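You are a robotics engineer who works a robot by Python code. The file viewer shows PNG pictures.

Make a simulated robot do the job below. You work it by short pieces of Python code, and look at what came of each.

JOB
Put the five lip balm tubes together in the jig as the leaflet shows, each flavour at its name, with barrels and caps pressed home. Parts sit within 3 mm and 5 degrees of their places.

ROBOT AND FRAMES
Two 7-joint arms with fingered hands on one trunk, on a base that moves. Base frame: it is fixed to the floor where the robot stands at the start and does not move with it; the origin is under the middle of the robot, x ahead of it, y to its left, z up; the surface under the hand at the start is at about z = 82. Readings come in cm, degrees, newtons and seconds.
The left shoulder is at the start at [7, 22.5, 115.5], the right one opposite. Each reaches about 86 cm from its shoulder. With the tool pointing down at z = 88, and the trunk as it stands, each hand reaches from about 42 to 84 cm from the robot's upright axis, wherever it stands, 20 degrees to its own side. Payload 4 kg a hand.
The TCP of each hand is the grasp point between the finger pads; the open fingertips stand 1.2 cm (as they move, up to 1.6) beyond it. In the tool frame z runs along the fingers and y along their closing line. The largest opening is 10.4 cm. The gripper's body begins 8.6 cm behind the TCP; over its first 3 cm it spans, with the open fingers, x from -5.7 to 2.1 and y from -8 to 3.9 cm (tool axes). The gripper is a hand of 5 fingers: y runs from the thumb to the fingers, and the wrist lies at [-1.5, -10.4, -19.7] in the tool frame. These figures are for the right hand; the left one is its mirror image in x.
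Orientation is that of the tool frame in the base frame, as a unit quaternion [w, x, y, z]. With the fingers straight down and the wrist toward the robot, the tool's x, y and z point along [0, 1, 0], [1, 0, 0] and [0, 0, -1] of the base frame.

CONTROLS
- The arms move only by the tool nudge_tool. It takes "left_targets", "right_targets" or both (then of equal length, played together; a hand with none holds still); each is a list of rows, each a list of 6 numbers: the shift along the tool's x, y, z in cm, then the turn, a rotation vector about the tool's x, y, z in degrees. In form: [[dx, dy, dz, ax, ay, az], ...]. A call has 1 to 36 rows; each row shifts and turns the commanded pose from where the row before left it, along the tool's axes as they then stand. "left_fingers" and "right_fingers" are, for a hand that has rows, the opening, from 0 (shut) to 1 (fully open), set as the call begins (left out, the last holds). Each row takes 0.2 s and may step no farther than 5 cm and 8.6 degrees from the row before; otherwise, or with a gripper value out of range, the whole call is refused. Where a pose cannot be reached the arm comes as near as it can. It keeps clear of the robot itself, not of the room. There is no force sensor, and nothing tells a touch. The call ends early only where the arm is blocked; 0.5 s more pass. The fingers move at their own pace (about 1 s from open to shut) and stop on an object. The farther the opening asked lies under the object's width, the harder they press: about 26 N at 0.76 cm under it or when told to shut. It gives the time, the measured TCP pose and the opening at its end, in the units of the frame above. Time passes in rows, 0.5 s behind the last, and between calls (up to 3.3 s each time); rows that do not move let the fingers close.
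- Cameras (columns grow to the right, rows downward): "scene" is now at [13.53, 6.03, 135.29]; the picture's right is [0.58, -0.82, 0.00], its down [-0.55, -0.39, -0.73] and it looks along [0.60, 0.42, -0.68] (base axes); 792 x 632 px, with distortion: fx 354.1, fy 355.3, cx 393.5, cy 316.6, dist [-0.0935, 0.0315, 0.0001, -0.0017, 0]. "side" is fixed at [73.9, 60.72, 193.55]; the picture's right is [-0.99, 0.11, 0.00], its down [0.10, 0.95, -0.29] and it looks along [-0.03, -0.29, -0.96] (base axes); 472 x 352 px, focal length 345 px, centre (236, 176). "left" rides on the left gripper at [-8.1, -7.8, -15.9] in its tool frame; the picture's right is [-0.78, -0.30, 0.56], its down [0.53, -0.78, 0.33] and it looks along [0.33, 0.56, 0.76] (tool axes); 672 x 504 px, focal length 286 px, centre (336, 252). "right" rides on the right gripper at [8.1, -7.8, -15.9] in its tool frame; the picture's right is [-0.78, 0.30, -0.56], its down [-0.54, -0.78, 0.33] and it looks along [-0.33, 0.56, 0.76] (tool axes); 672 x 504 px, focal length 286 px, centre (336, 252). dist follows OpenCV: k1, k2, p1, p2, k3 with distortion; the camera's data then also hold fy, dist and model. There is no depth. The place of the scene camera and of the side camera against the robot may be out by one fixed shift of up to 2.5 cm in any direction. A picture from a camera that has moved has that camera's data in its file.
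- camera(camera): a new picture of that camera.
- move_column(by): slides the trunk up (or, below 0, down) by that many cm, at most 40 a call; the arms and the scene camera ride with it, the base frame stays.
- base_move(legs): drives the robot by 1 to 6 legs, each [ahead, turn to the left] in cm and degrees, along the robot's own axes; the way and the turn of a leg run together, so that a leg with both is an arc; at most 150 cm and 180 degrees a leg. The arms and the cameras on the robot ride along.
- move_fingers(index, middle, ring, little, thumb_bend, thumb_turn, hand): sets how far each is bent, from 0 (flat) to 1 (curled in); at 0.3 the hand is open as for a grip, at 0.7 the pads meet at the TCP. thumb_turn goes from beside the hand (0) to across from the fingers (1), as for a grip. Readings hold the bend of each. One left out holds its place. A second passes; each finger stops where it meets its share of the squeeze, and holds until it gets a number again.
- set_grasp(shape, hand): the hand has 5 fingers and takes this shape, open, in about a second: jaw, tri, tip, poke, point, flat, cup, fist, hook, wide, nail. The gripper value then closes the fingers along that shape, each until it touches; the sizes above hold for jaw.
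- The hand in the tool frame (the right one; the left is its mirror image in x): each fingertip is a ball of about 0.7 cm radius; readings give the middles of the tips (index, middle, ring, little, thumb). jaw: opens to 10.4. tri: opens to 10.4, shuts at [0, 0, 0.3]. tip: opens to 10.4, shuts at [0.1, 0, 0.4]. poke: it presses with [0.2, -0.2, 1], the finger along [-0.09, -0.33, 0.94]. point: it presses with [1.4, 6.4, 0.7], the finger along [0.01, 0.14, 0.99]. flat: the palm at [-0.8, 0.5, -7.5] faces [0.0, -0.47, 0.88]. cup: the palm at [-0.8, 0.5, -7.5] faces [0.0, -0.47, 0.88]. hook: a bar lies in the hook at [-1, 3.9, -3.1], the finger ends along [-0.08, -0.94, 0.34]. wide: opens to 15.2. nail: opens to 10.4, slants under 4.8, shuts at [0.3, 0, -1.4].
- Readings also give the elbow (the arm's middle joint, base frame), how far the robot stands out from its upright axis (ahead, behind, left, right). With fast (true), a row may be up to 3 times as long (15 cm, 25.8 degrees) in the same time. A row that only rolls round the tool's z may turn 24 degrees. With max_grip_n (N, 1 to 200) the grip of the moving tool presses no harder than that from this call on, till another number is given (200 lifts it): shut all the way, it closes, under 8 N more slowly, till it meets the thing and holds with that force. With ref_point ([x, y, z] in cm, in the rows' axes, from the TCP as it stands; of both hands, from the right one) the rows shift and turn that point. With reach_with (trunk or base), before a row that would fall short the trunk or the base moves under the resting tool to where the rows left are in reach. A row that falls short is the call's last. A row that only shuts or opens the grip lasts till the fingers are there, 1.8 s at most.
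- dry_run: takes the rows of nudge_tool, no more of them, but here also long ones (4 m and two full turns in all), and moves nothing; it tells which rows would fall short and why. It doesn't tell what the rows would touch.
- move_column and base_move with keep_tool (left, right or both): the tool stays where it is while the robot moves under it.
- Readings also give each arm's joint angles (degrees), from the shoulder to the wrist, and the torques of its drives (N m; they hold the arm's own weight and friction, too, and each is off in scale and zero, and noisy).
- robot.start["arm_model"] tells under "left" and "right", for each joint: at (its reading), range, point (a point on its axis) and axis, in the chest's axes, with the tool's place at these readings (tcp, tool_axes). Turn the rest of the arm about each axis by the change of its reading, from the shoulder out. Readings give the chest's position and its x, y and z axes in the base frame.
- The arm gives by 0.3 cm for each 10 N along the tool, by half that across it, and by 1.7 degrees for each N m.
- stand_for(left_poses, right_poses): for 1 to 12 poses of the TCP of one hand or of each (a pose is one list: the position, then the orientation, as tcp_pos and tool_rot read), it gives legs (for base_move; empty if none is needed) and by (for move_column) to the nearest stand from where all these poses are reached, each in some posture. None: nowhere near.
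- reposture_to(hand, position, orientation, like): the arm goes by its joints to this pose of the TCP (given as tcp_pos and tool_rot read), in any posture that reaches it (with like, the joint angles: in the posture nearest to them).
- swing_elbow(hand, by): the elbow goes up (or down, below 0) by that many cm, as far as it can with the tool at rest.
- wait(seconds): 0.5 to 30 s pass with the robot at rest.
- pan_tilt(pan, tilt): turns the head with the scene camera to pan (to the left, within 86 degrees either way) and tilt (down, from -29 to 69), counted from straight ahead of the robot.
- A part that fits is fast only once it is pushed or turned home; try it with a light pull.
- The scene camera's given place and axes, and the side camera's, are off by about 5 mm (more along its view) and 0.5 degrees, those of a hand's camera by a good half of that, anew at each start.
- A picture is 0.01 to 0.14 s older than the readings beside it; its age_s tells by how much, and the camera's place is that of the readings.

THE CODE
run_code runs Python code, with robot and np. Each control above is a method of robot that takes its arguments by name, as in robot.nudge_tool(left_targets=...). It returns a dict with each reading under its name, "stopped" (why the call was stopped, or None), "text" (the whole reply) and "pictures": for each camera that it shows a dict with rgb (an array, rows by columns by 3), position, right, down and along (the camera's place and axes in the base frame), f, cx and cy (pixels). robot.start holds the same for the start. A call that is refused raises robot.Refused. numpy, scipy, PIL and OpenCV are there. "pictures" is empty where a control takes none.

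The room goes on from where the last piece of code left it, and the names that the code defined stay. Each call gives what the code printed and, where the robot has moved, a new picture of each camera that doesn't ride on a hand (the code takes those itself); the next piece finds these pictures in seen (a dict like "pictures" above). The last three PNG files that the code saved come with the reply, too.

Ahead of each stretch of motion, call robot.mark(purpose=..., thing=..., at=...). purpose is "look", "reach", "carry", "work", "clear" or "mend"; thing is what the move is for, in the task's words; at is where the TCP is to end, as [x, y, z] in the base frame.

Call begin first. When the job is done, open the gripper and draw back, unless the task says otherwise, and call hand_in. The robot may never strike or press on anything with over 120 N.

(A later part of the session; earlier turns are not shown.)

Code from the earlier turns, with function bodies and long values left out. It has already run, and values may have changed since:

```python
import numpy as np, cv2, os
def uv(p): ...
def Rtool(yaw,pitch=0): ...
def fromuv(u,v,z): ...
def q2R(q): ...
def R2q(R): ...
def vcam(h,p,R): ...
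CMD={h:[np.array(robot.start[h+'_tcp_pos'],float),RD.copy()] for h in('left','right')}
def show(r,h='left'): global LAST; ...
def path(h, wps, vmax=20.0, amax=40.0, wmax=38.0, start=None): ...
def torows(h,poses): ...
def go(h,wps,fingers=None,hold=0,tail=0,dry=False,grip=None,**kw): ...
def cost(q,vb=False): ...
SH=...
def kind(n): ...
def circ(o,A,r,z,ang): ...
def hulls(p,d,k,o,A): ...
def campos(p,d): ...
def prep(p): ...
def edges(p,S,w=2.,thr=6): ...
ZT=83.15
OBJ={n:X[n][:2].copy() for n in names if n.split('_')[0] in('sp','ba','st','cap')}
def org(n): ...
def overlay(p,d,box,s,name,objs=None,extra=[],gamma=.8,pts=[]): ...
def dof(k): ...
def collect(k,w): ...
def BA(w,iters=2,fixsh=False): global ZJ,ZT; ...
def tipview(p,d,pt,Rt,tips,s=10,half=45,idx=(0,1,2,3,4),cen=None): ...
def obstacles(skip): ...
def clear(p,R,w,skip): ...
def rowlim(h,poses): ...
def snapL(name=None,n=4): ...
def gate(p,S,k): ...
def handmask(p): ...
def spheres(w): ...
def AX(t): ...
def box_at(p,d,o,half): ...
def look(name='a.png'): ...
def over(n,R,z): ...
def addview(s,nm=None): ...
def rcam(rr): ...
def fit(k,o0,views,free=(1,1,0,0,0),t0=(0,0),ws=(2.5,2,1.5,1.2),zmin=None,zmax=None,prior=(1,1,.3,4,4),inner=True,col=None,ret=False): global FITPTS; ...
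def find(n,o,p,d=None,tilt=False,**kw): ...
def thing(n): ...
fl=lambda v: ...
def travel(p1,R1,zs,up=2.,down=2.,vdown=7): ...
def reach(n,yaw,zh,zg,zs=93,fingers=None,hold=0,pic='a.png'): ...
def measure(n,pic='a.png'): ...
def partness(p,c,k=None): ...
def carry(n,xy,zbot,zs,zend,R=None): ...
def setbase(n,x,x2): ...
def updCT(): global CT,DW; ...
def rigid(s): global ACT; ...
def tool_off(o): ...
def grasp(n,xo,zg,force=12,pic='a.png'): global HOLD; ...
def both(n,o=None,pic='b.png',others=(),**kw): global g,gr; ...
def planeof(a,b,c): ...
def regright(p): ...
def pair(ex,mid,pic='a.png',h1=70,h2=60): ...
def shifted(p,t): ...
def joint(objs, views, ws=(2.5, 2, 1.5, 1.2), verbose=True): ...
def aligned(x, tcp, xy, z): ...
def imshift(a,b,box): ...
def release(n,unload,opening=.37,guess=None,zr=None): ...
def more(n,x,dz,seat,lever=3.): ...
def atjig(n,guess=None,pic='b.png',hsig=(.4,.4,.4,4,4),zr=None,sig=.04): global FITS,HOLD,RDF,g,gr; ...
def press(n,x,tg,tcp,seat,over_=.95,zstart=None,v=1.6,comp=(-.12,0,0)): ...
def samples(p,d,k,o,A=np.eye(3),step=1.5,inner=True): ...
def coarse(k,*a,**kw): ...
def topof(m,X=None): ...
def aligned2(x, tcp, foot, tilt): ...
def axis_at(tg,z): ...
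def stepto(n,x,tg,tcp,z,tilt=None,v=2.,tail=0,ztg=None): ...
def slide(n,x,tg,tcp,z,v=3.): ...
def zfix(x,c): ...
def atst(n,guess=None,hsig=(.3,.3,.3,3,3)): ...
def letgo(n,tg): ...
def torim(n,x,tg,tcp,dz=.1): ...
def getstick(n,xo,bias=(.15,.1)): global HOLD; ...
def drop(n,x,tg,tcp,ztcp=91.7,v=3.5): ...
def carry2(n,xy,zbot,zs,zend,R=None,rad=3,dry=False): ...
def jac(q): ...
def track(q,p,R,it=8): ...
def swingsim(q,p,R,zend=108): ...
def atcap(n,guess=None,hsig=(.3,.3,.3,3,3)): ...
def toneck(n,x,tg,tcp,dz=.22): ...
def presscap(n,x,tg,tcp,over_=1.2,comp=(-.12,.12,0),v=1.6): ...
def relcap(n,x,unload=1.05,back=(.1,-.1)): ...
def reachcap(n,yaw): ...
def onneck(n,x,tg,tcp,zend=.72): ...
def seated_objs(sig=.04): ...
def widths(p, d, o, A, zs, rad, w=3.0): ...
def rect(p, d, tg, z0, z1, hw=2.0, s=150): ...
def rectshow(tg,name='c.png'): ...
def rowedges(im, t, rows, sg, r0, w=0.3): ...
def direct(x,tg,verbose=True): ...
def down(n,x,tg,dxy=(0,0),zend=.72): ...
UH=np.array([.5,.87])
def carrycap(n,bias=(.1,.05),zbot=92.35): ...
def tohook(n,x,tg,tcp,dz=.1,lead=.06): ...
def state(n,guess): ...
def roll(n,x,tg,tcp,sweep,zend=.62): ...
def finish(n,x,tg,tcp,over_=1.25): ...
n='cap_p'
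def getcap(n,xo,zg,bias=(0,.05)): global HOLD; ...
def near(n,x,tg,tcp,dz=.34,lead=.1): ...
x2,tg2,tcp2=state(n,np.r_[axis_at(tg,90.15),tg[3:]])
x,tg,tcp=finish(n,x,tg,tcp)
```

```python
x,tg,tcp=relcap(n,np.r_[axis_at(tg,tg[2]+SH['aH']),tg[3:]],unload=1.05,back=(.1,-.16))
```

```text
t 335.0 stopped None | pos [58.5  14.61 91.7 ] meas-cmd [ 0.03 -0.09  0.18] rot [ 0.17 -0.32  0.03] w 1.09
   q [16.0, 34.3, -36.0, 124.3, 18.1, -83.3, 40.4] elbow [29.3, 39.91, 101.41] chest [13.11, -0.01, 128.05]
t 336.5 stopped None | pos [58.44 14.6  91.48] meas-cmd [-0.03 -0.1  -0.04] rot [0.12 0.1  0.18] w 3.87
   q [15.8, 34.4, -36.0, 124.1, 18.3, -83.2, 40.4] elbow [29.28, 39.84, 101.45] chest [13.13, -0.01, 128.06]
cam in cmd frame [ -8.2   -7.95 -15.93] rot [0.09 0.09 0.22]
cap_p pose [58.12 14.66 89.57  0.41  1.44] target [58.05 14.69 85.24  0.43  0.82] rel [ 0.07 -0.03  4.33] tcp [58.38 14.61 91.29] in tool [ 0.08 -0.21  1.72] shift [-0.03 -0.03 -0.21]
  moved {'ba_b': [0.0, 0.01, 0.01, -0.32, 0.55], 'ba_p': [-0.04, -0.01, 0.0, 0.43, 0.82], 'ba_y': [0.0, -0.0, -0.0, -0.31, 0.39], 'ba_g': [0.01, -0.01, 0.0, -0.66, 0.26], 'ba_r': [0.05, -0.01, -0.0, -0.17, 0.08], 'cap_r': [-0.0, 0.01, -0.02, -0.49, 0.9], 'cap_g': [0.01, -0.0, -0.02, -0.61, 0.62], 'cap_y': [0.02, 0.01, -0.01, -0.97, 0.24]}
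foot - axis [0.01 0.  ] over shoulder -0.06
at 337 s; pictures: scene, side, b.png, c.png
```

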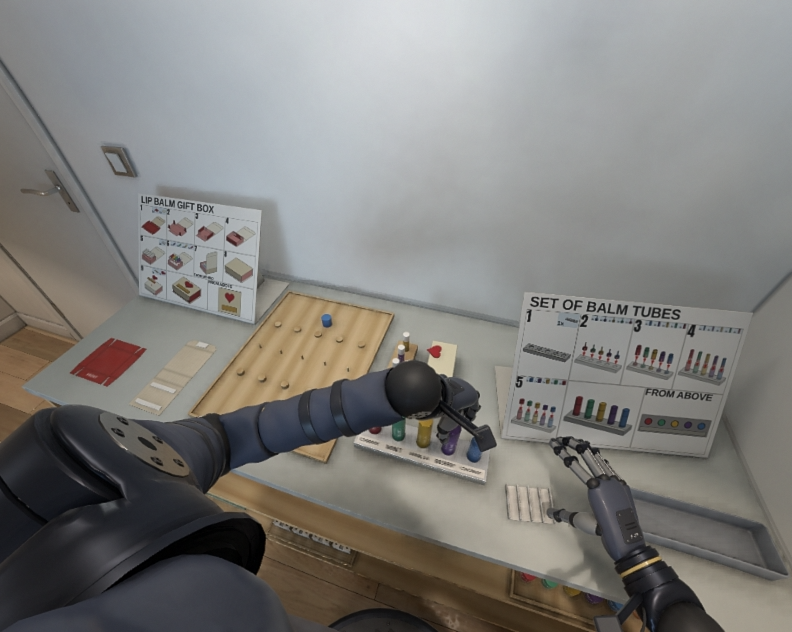

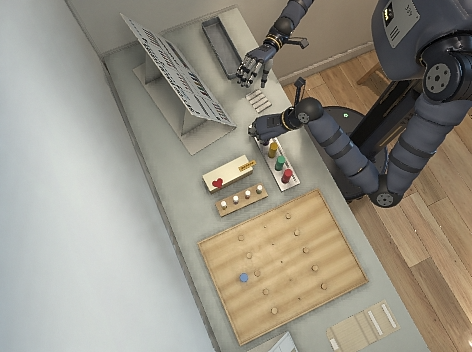

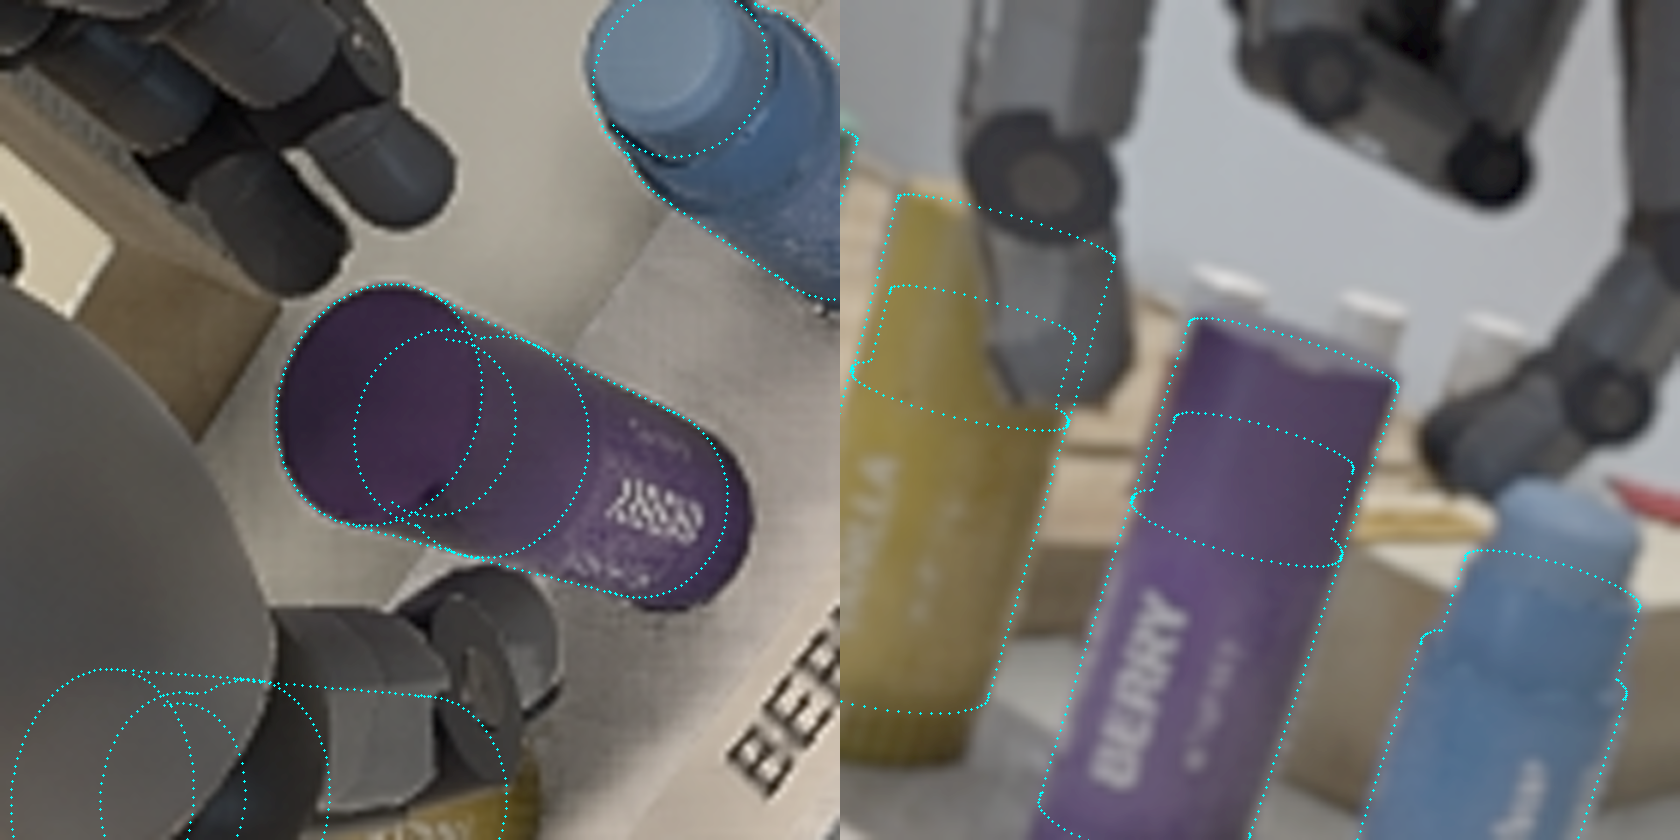

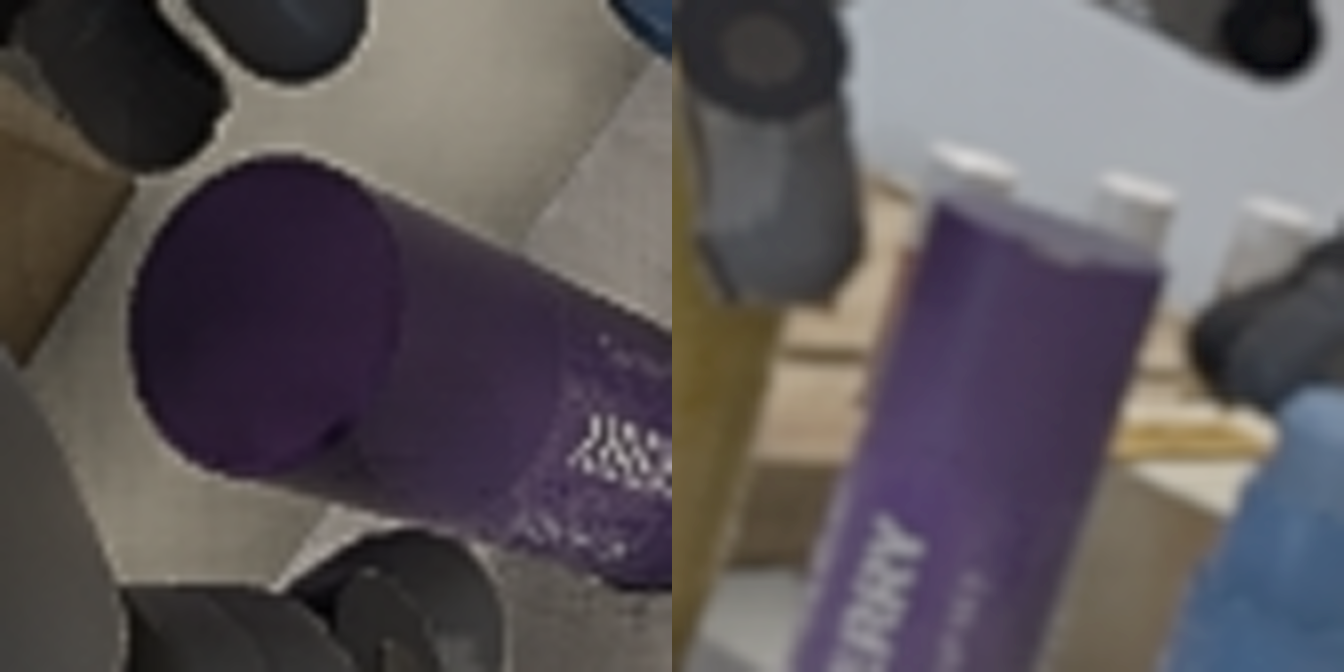

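```python
n='cap_b'
print(OBJ[n] if n in OBJ else None)
def plan_reach(n,yaw):
    R=Rtool(yaw);p=over(n,R,87.8)
    p0=CMD['left'][0];w=[(p0+[0,0,1.8],None,0,8),(np.r_[p0[:2],94.6],None,1.4,15)]
    v0,v1=uv(p0)[1],uv(p)[1];f=np.clip((19-v0)/(v1-v0),.15,.8)
    w+=[(np.r_[(p0+(p-p0)*f)[:2],94.6],None,3),(p+[0,0,4],R,2.5),(p+[0,0,1.2],R,0,12),(p,R,0,7)]
    rows=torows('left',path('left',w+[(over(n,R,ZT+2.),R,0,5)]))
    return p,len(rows),robot.dry_run(left_targets=rows)['text']
for yaw in (0,10,20,30):
    print(yaw,plan_reach(n,yaw))
```

```text
[70.63 58.65]
0 (array([70.66, 58.62, 87.8 ]), 19, 'every row is in reach\nleft fingertips at the last pose, as now bent (base frame): [[73.3, 57.8, 84.6], [73.4, 59.5, 84.6], [70.0, 61.2, 90.6], [69.9, 62.3, 91.2], [67.9, 58.7, 84.7]]')
10 (array([70.67, 58.63, 87.8 ]), 20, 'every row is in reach\nleft fingertips at the last pose, as now bent (base frame): [[73.4, 58.2, 84.6], [73.2, 59.9, 84.6], [69.5, 61.0, 90.6], [69.2, 62.1, 91.2], [67.9, 58.2, 84.7]]')
20 (array([70.67, 58.63, 87.8 ]), 20, 'every row is in reach\nleft fingertips at the last pose, as now bent (base frame): [[73.4, 58.7, 84.6], [72.9, 60.3, 84.6], [69.2, 60.8, 90.6], [68.7, 61.8, 91.2], [68.0, 57.7, 84.7]]')
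30 (array([70.67, 58.64, 87.8 ]), 20, 'every row is in reach\nleft fingertips at the last pose, as now bent (base frame): [[73.4, 59.2, 84.6], [72.6, 60.7, 84.6], [68.8, 60.5, 90.6], [68.2, 61.4, 91.2], [68.3, 57.3, 84.7]]')
at 337 s; pictures: scene, side
```

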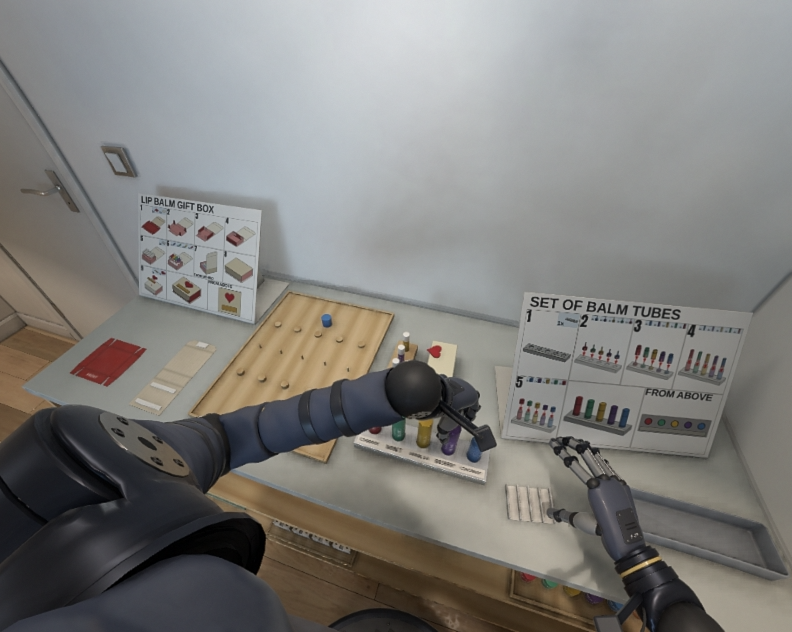

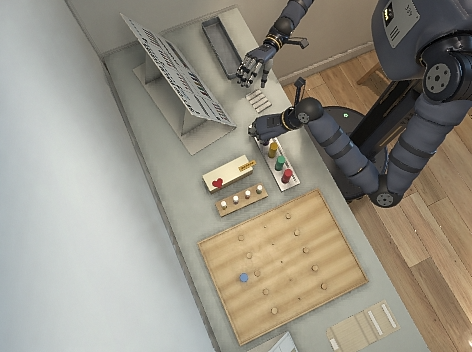

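```python
xo,sc_,s=reachcap(n,10);print(xo,sc_)
```

```text
t 340.3 stopped None | pos [70.71 58.48 87.7 ] meas-cmd [ 0.04 -0.15 -0.1 ] rot [-0.07 -0.09 -0.02] w 3.87
   q [26.3, 52.0, -13.6, 59.4, 57.2, -50.2, -8.0] elbow [31.0, 48.09, 110.28] chest [13.14, 0.01, 128.06]
cam in cmd frame [ -8.04  -7.77 -15.86] rot [-0.03 -0.09 -0.09]
cap_b found [70.71 58.76 83.09] shift [0.08 0.11] [(166, 0.1)] 0.81 tool [ 0.15 -0.06  4.65]
[70.71 58.76 83.09] 0.81
at 340 s; pictures: scene, side, a.png
```

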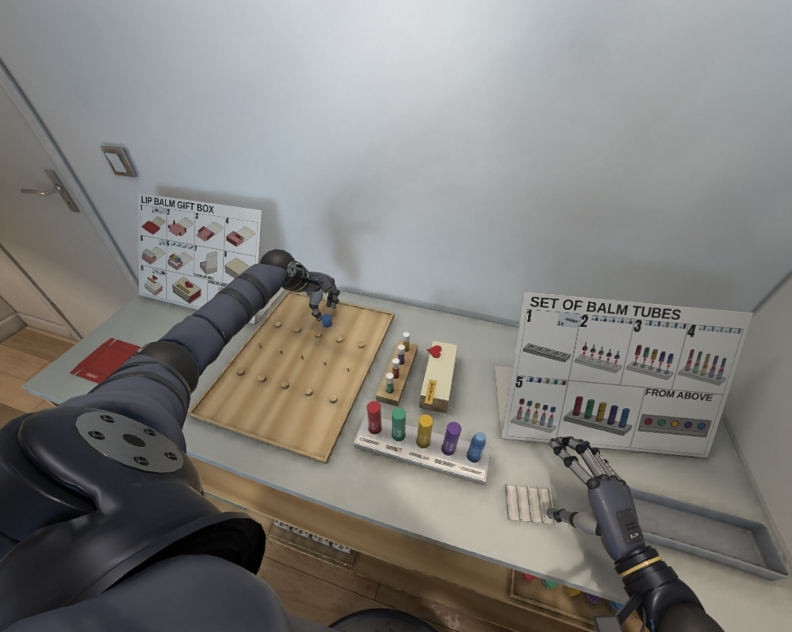

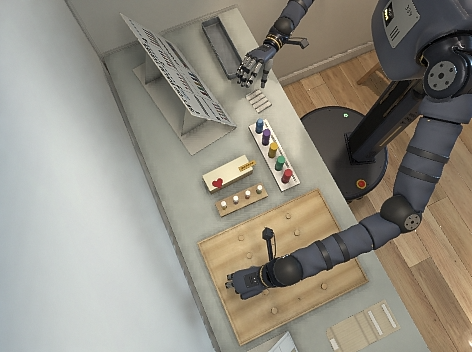

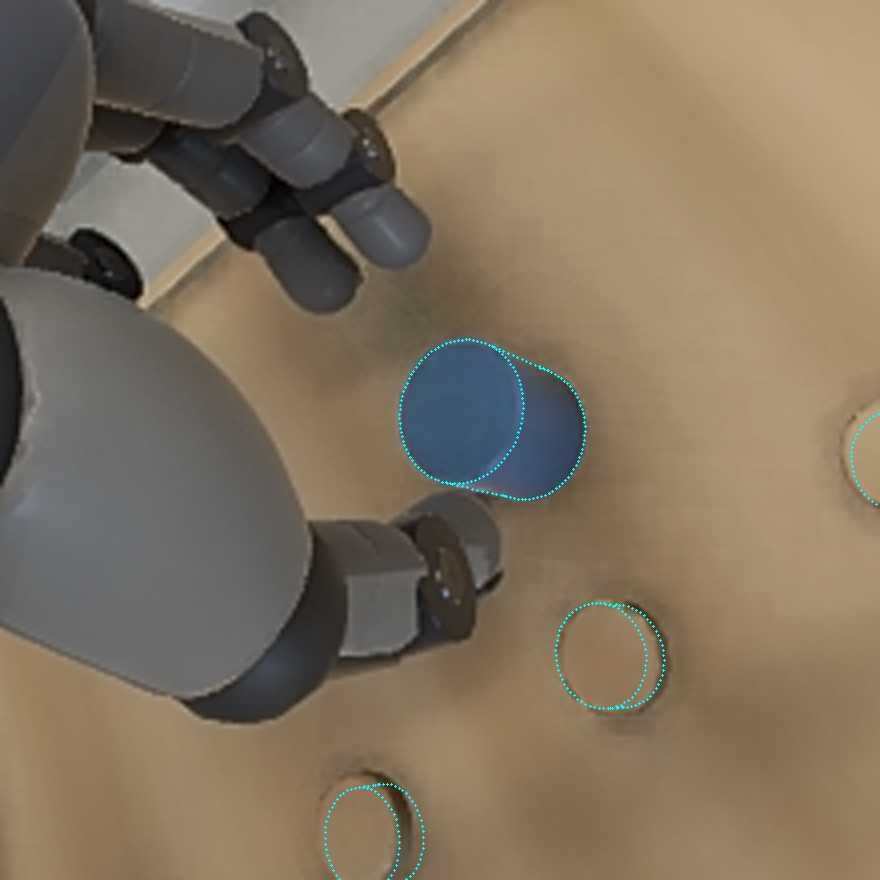

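```python
x,tg,tcp=getcap(n,xo,ZT+2.1)
```

```text
t 341.7 stopped None | pos [70.57 58.77 85.2 ] meas-cmd [-0.05  0.03  0.01] rot [-0.07 -0.09 -0.02] w 3.87
   q [26.2, 50.0, -13.8, 55.5, 57.8, -47.3, -11.1] elbow [31.51, 47.43, 109.19] chest [13.13, 0.01, 128.06]
t 343.0 stopped None | pos [70.58 58.78 85.19] meas-cmd [-0.04  0.04 -0.  ] rot [-0.07 -0.09 -0.02] w 2.26
   q [26.2, 50.0, -13.8, 55.5, 57.7, -47.2, -11.0] elbow [31.51, 47.43, 109.19] chest [13.14, 0.01, 128.06]
cam in cmd frame [ -8.    -7.94 -16.  ] rot [-0.04 -0.16 -0.04]
cap_b held [-0.04  0.14  2.13] tilt [1.64 2.28] [(150, 0.15)] 0.61 tips [[-0.97, 1.79, 0.41], [0.94, 1.61, 0.23], [0.01, -1.66, 0.19]]
t 347.4 stopped None | pos [59.97 10.3  94.34] meas-cmd [ 0.16 -0.09 -0.02] rot [-0.23 -0.11  0.13] w 2.09
   q [23.4, 29.9, -37.8, 121.6, 24.7, -86.4, 44.1] elbow [33.09, 38.35, 101.61] chest [12.98, -0.17, 127.87]
cam in cmd frame [ -7.92  -7.78 -15.92] rot [-0.23  0.04  0.19]
cam in cmd frame [ -7.92  -7.78 -15.92] rot [-0.23  0.04  0.19]
cap_b pose [59.73  9.89 92.37 -6.68  5.05] target [59.68 10.07 85.18 -0.15  0.4 ] rel [ 0.04 -0.17  7.19] tcp [59.92 10.23 94.2 ] in tool [-0.08 -0.04  1.87] shift [ 0.04 -0.18 -0.11]
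  moved {'ba_b': [0.0, 0.0, 0.01, -0.15, 0.4], 'ba_p': [-0.0, 0.0, 0.0, 0.41, 0.77], 'ba_y': [0.0, -0.0, -0.0, -0.3, 0.41], 'ba_g': [0.0, -0.03, 0.0, -0.26, 0.3], 'ba_r': [0.03, -0.01, -0.0, -0.21, 0.55], 'cap_r': [-0.0, -0.01, -0.03, -0.78, 0.34], 'cap_g': [0.02, 0.02, -0.02, -0.81, 0.75], 'cap_y': [0.0, 0.02, -0.02, -0.74, 0.92], 'cap_p': [-0.01, 0.0, -0.01, 0.33, 1.51]}
foot - axis [-0.01 -0.19] over shoulder 2.8
cam in cmd frame [ -7.92  -7.78 -15.92] rot [-0.23  0.04  0.19]
cap_b pose [59.72  9.89 92.37 -6.67  5.09] target [59.68 10.06 85.18 -0.11  0.33] rel [ 0.04 -0.18  7.19] tcp [59.92 10.22 94.2 ] in tool [-0.08 -0.04  1.86] shift [ 0.04 -0.19 -0.11]
  moved {'ba_b': [0.0, 0.0, 0.01, -0.11, 0.33], 'ba_p': [-0.0, 0.01, 0.0, 0.41, 0.78], 'ba_y': [-0.0, 0.0, 0.0, -0.29, 0.43], 'ba_g': [0.0, -0.03, 0.0, -0.25, 0.25], 'ba_r': [0.02, -0.0, -0.0, -0.21, 0.55], 'cap_r': [-0.0, -0.01, -0.03, -0.78, 0.26], 'cap_g': [0.02, 0.02, -0.02, -0.81, 0.74], 'cap_y': [-0.0, 0.02, -0.02, -0.73, 0.92], 'cap_p': [-0.0, 0.01, -0.01, 0.07, 1.62]}
foot - axis [-0.   -0.19] over shoulder 2.8
at 347 s; pictures: scene, side, a.png, b.png, c.png
```

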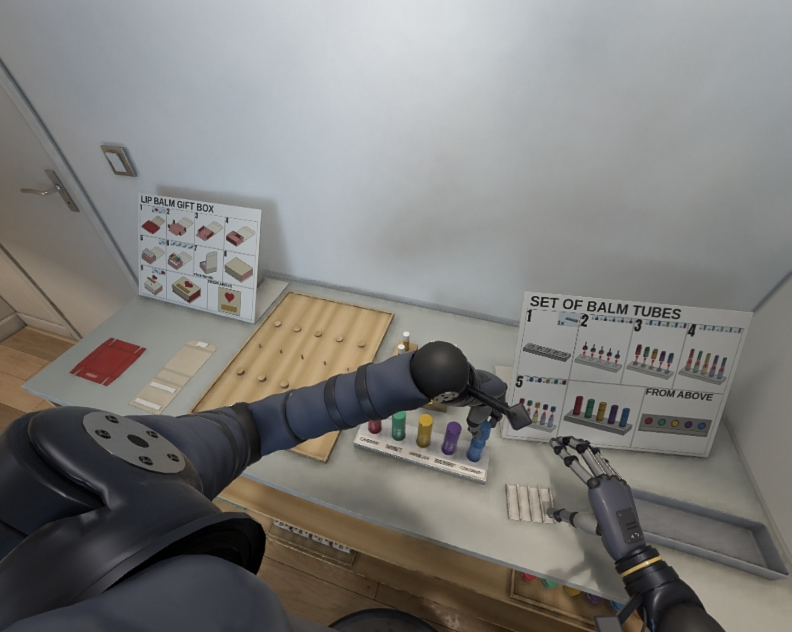

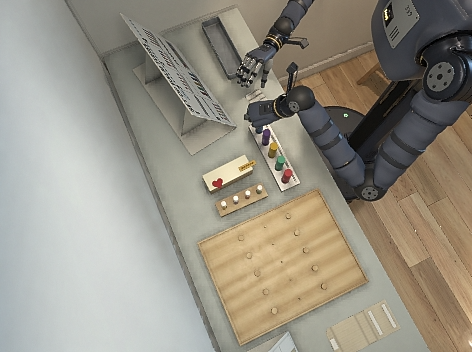

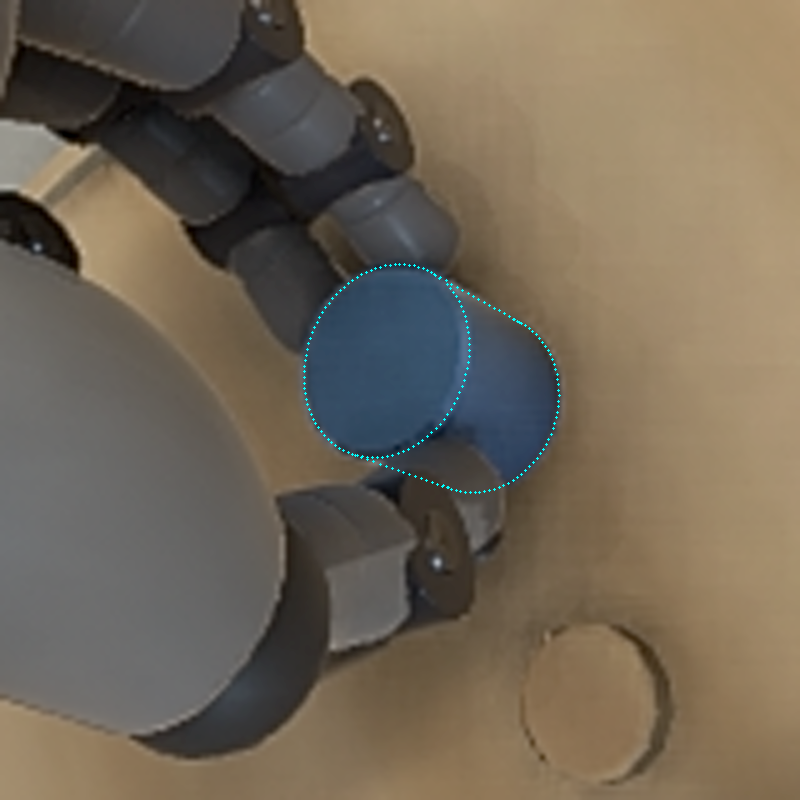

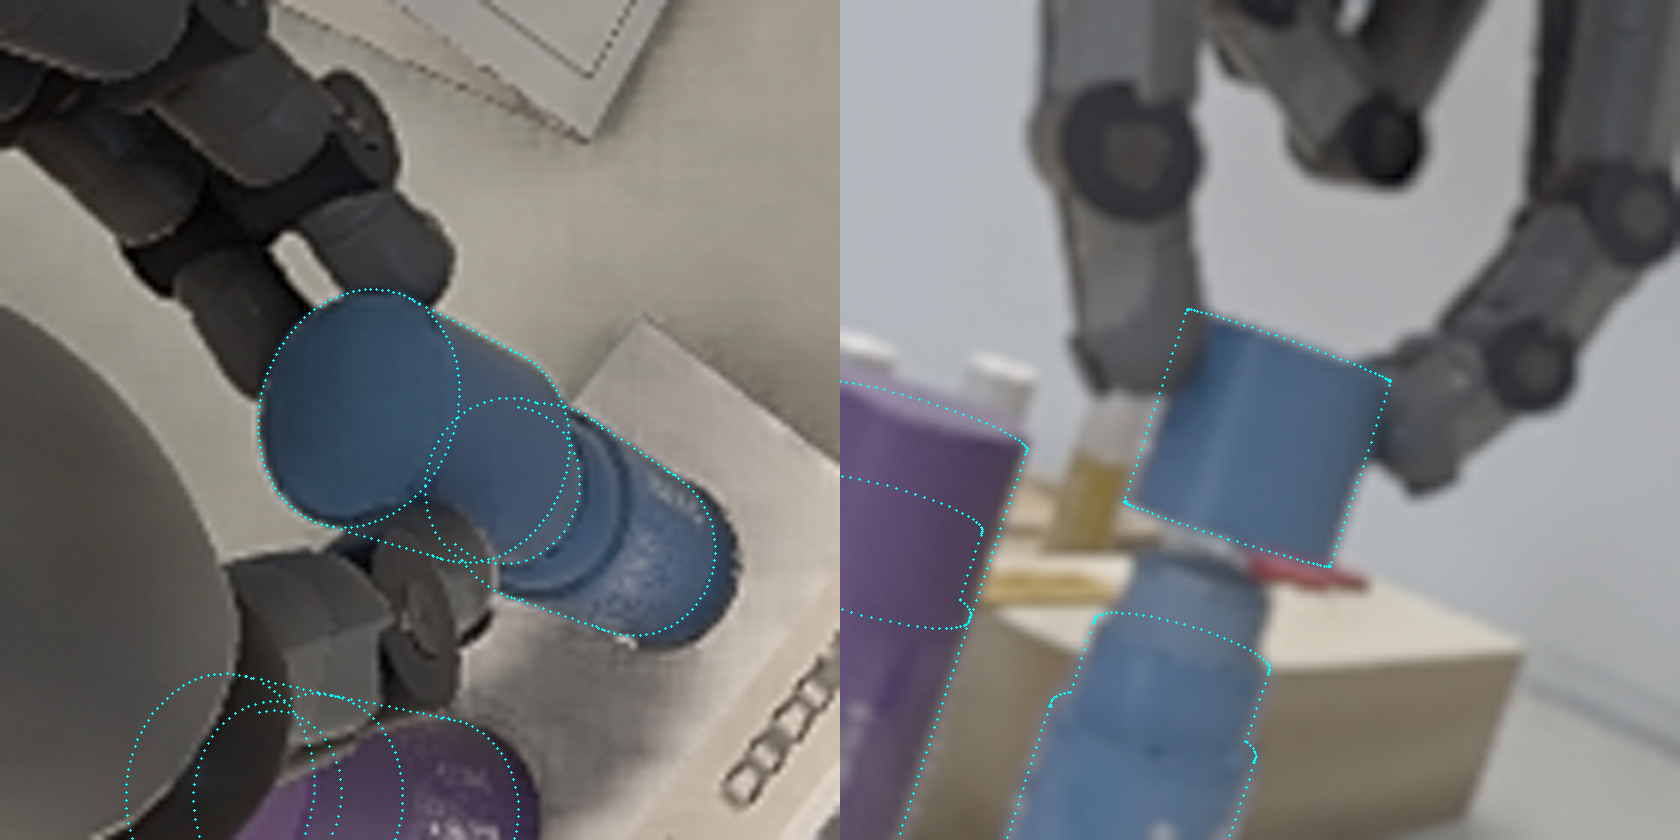

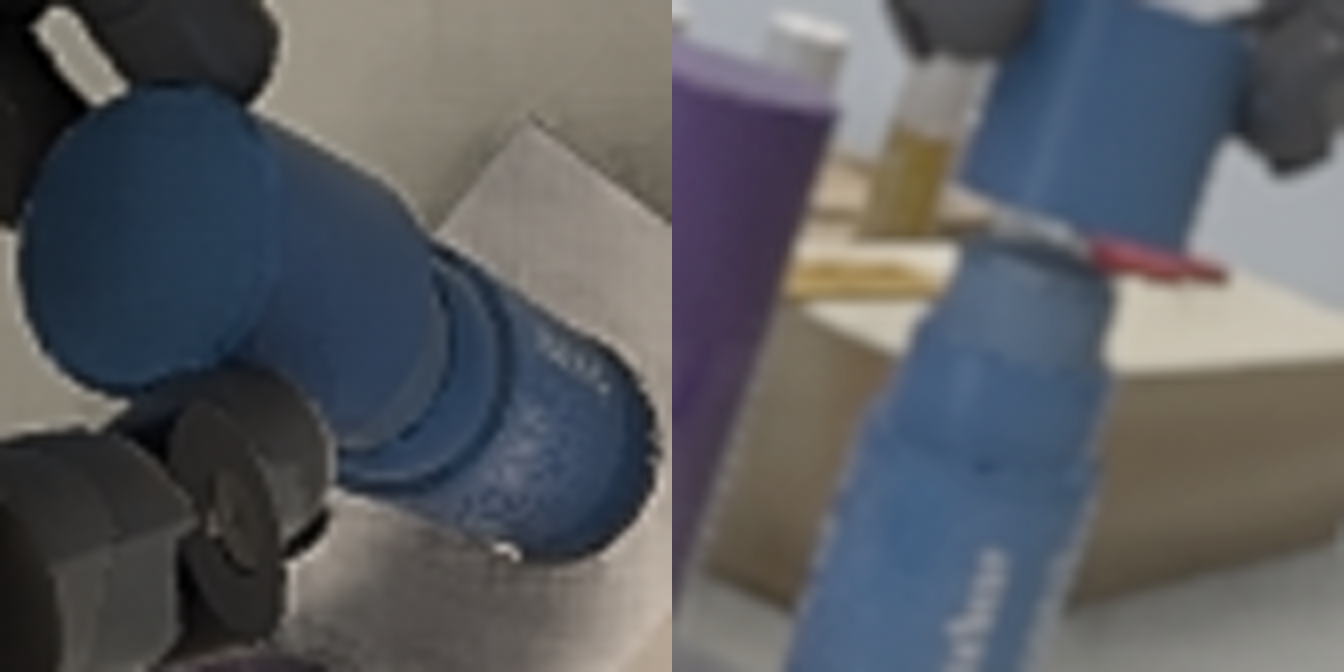

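```python
x,tg,tcp=near(n,x,tg,tcp,dz=.34,lead=.14)
```

```text
t 349.1 stopped None | pos [59.86 10.71 92.96] meas-cmd [ 0.03  0.06 -0.15] rot [-0.23 -0.11  0.13] w 2.09
   q [21.8, 30.6, -38.0, 120.8, 23.8, -84.0, 43.8] elbow [32.24, 38.08, 101.57] chest [12.99, -0.18, 127.87]
cam in cmd frame [ -7.84  -7.92 -15.8 ] rot [-0.12  0.03  0.26]
cap_b pose [59.65 10.17 91.08 -6.58  4.26] target [59.68 10.05 85.18  0.08  0.16] rel [-0.03  0.12  5.91] tcp [59.83 10.51 92.88] in tool [-0.09 -0.02  1.83] shift [ 0.01 -0.24 -0.12]
  moved {'ba_b': [-0.0, -0.01, 0.01, 0.08, 0.16], 'ba_p': [0.0, 0.0, 0.0, 0.35, 0.6], 'ba_y': [-0.0, -0.0, 0.0, -0.33, 0.32], 'ba_g': [0.01, -0.03, 0.0, -0.27, 0.24], 'ba_r': [0.03, -0.01, -0.0, -0.21, 0.54], 'cap_r': [0.0, -0.01, -0.03, -0.71, 0.39], 'cap_g': [0.02, 0.03, -0.01, -0.6, 0.72], 'cap_y': [0.01, 0.02, -0.02, -0.57, 0.91], 'cap_p': [-0.02, -0.02, -0.08, -0.11, 1.88]}
foot - axis [-0.04  0.12] over shoulder 1.52
along 0.15 across -0.09 over rim 0.31 tube tilt [0.1 0.2] [-0.1  0.2]
{'cap': [1.382, 1.193], 'neck': [1.108, 1.117], 'barrel': [1.289, 1.351], 'Lcap': [1.289, 1.09], 'Lbarrel': [1.296, 1.307]}
direct: side -0.112 -0.158 hand view -0.217 -> offset [0.07 0.29] [-0.02  0.24]
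right is [ 0.5  -0.87 -0.  ]
right is [ 0.81 -0.59 -0.  ]
at 349 s; pictures: scene, side, b.png, c.png, a.png
```

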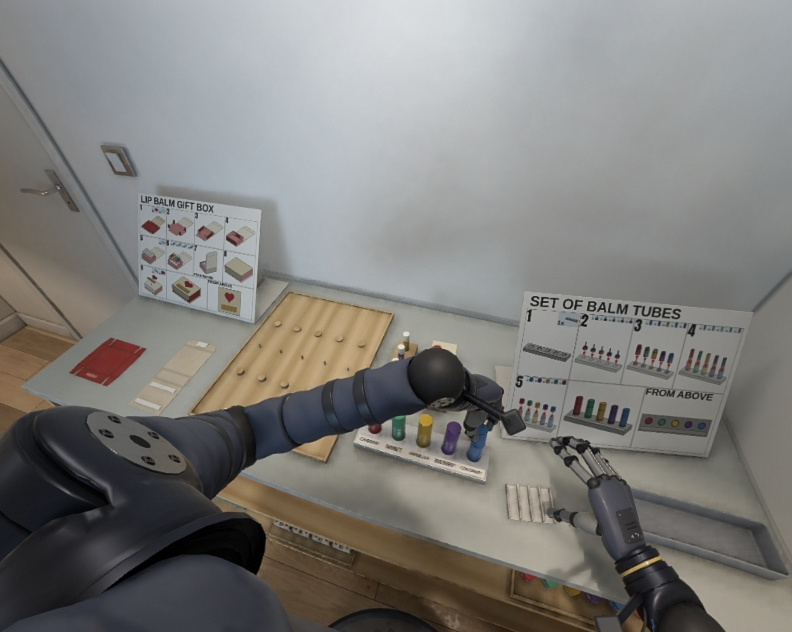

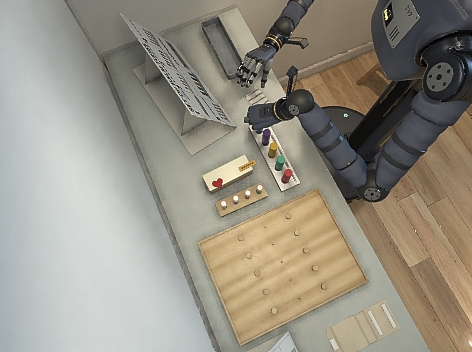

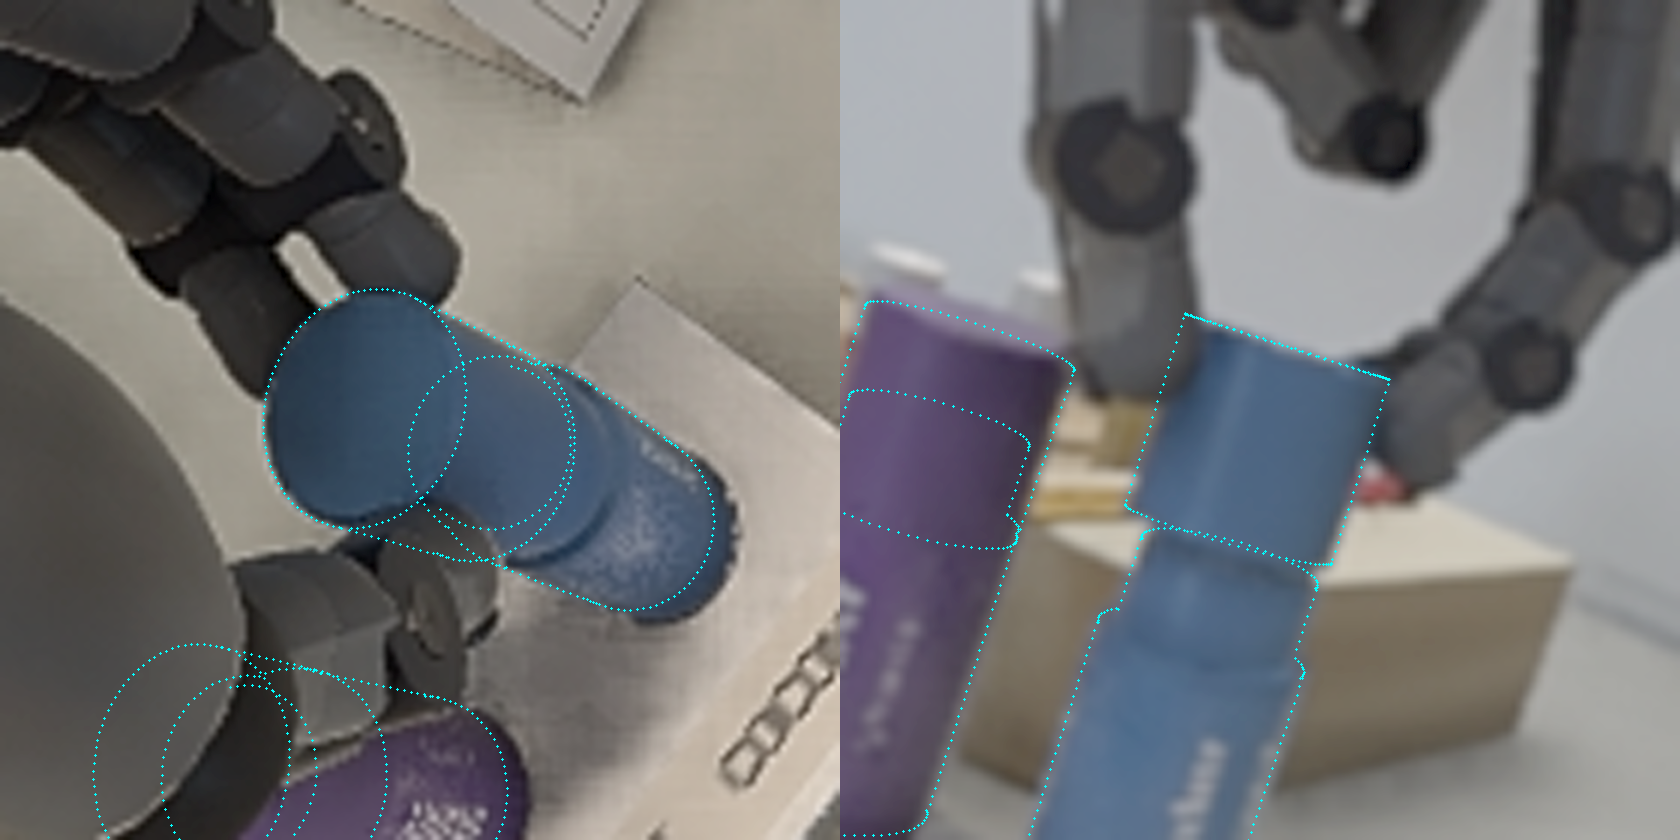

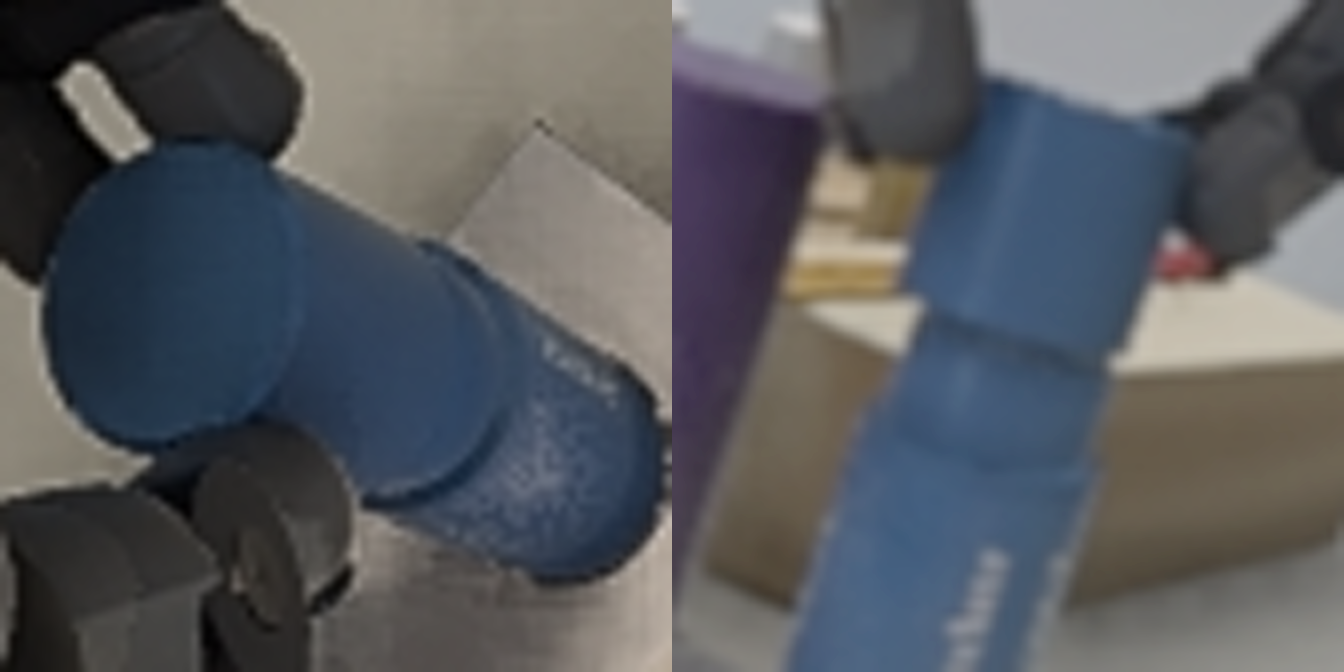

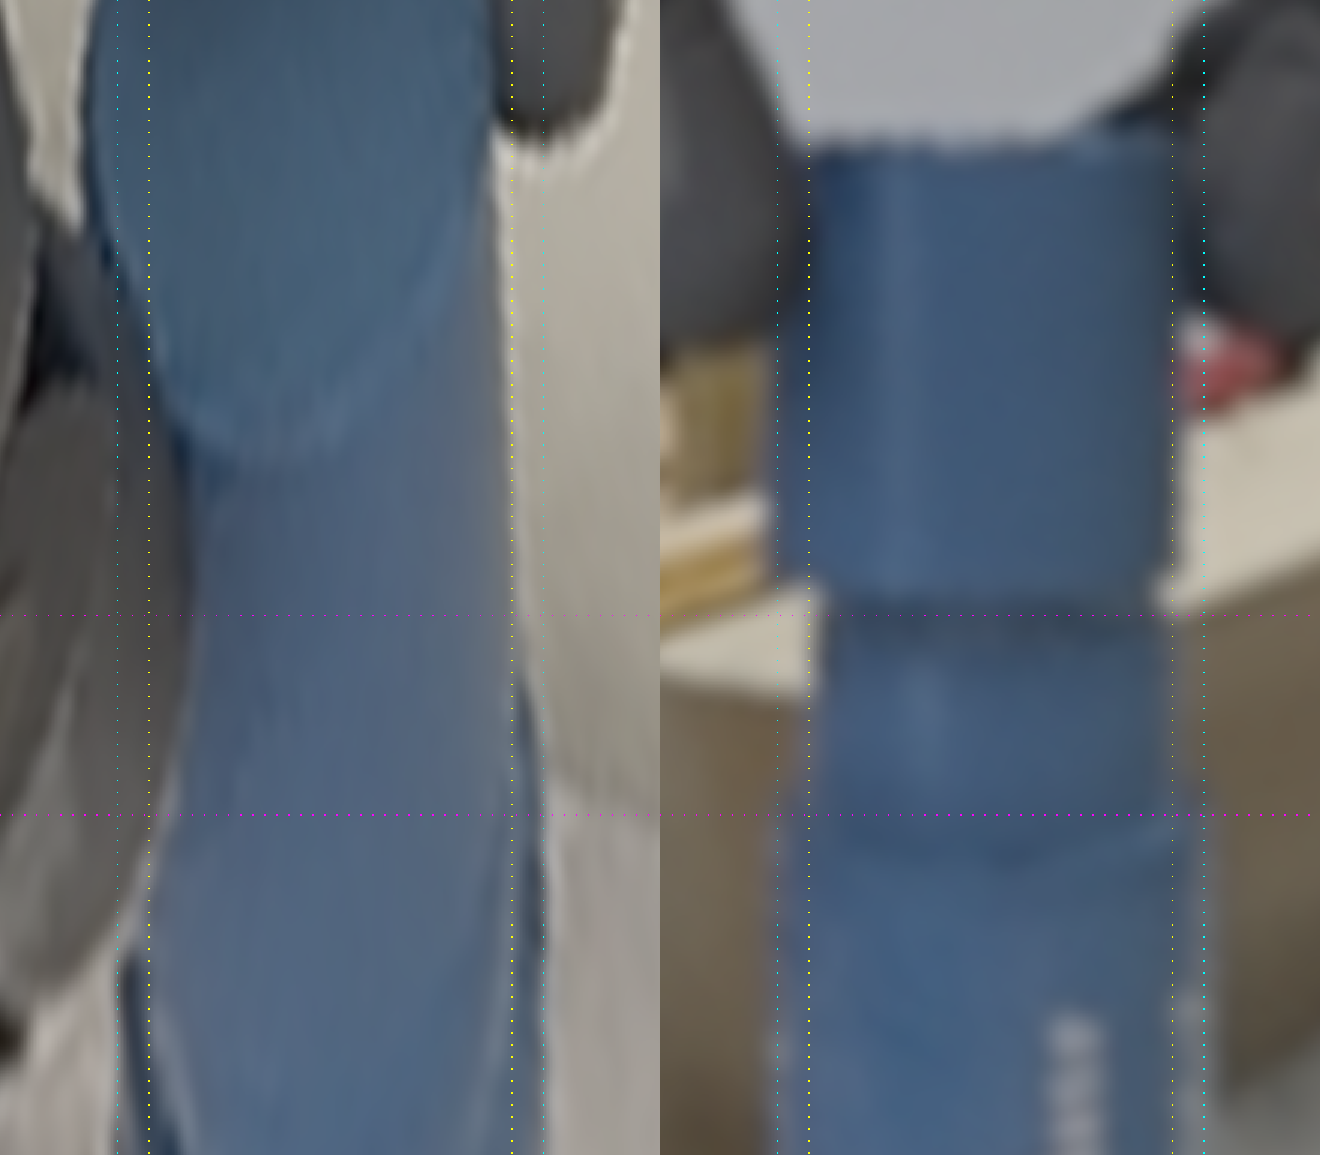

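```python
p0=CMD['left'][0].copy();AC=np.r_[UH[1],-UH[0]]
d=.09*AC-.02*UH
r=go('left',[(p0+np.r_[d,-.04],None,.03,1),(p0+np.r_[d,-.22],None,0,1)],amax=6,vmax=2)
print(r['stopped'])
x,tg,tcp=state(n,np.r_[x[:3]+np.r_[d,-.22],x[3:]])
```

```text
t 350.1 stopped None | pos [60.   10.54 92.84] meas-cmd [ 0.1  -0.05 -0.05] rot [-0.23 -0.11  0.13] w 2.05
   q [21.8, 30.3, -38.1, 120.4, 23.7, -83.8, 43.7] elbow [32.35, 38.24, 101.44] chest [12.99, -0.18, 127.87]
None
cam in cmd frame [ -8.08  -7.82 -15.83] rot [-0.23 -0.    0.2 ]
cap_b pose [59.81 10.05 90.86 -6.45  3.5 ] target [59.7  10.05 85.18  0.11  0.46] rel [ 0.1  -0.    5.68] tcp [59.95 10.39 92.74] in tool [-0.07  0.01  1.91] shift [ 0.02 -0.12 -0.07]
  moved {'ba_b': [0.02, -0.01, 0.01, 0.11, 0.46], 'ba_p': [0.0, 0.0, 0.0, 0.35, 0.58], 'ba_y': [0.01, -0.01, 0.0, -0.23, 0.21], 'ba_g': [0.0, -0.03, 0.0, -0.3, 0.27], 'ba_r': [0.03, -0.01, -0.0, -0.22, 0.52], 'cap_r': [0.0, -0.01, -0.03, -0.74, 0.28], 'cap_g': [0.02, 0.02, -0.02, -0.71, 0.7], 'cap_y': [0.01, 0.02, -0.02, -0.47, 0.78], 'cap_p': [-0.02, 0.01, -0.03, 0.0, 1.49]}
foot - axis [0.06 0.01] over shoulder 1.29
along 0.1 across 0.06 over rim 0.09 tube tilt [0.1 0.5] [-0.1  0.2]
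{'cap': [1.234, 1.333], 'neck': [1.118, 1.103], 'barrel': [1.286, 1.342], 'Lcap': [1.059, 1.247], 'Lbarrel': [1.236, 1.318]}
direct: side 0.039 -0.009 hand view -0.071 -> offset [0.19 0.19] [0.09 0.13]
right is [ 0.5  -0.87 -0.01]
right is [ 0.81 -0.59 -0.01]
at 350 s; pictures: scene, side, b.png, c.png, a.png
```

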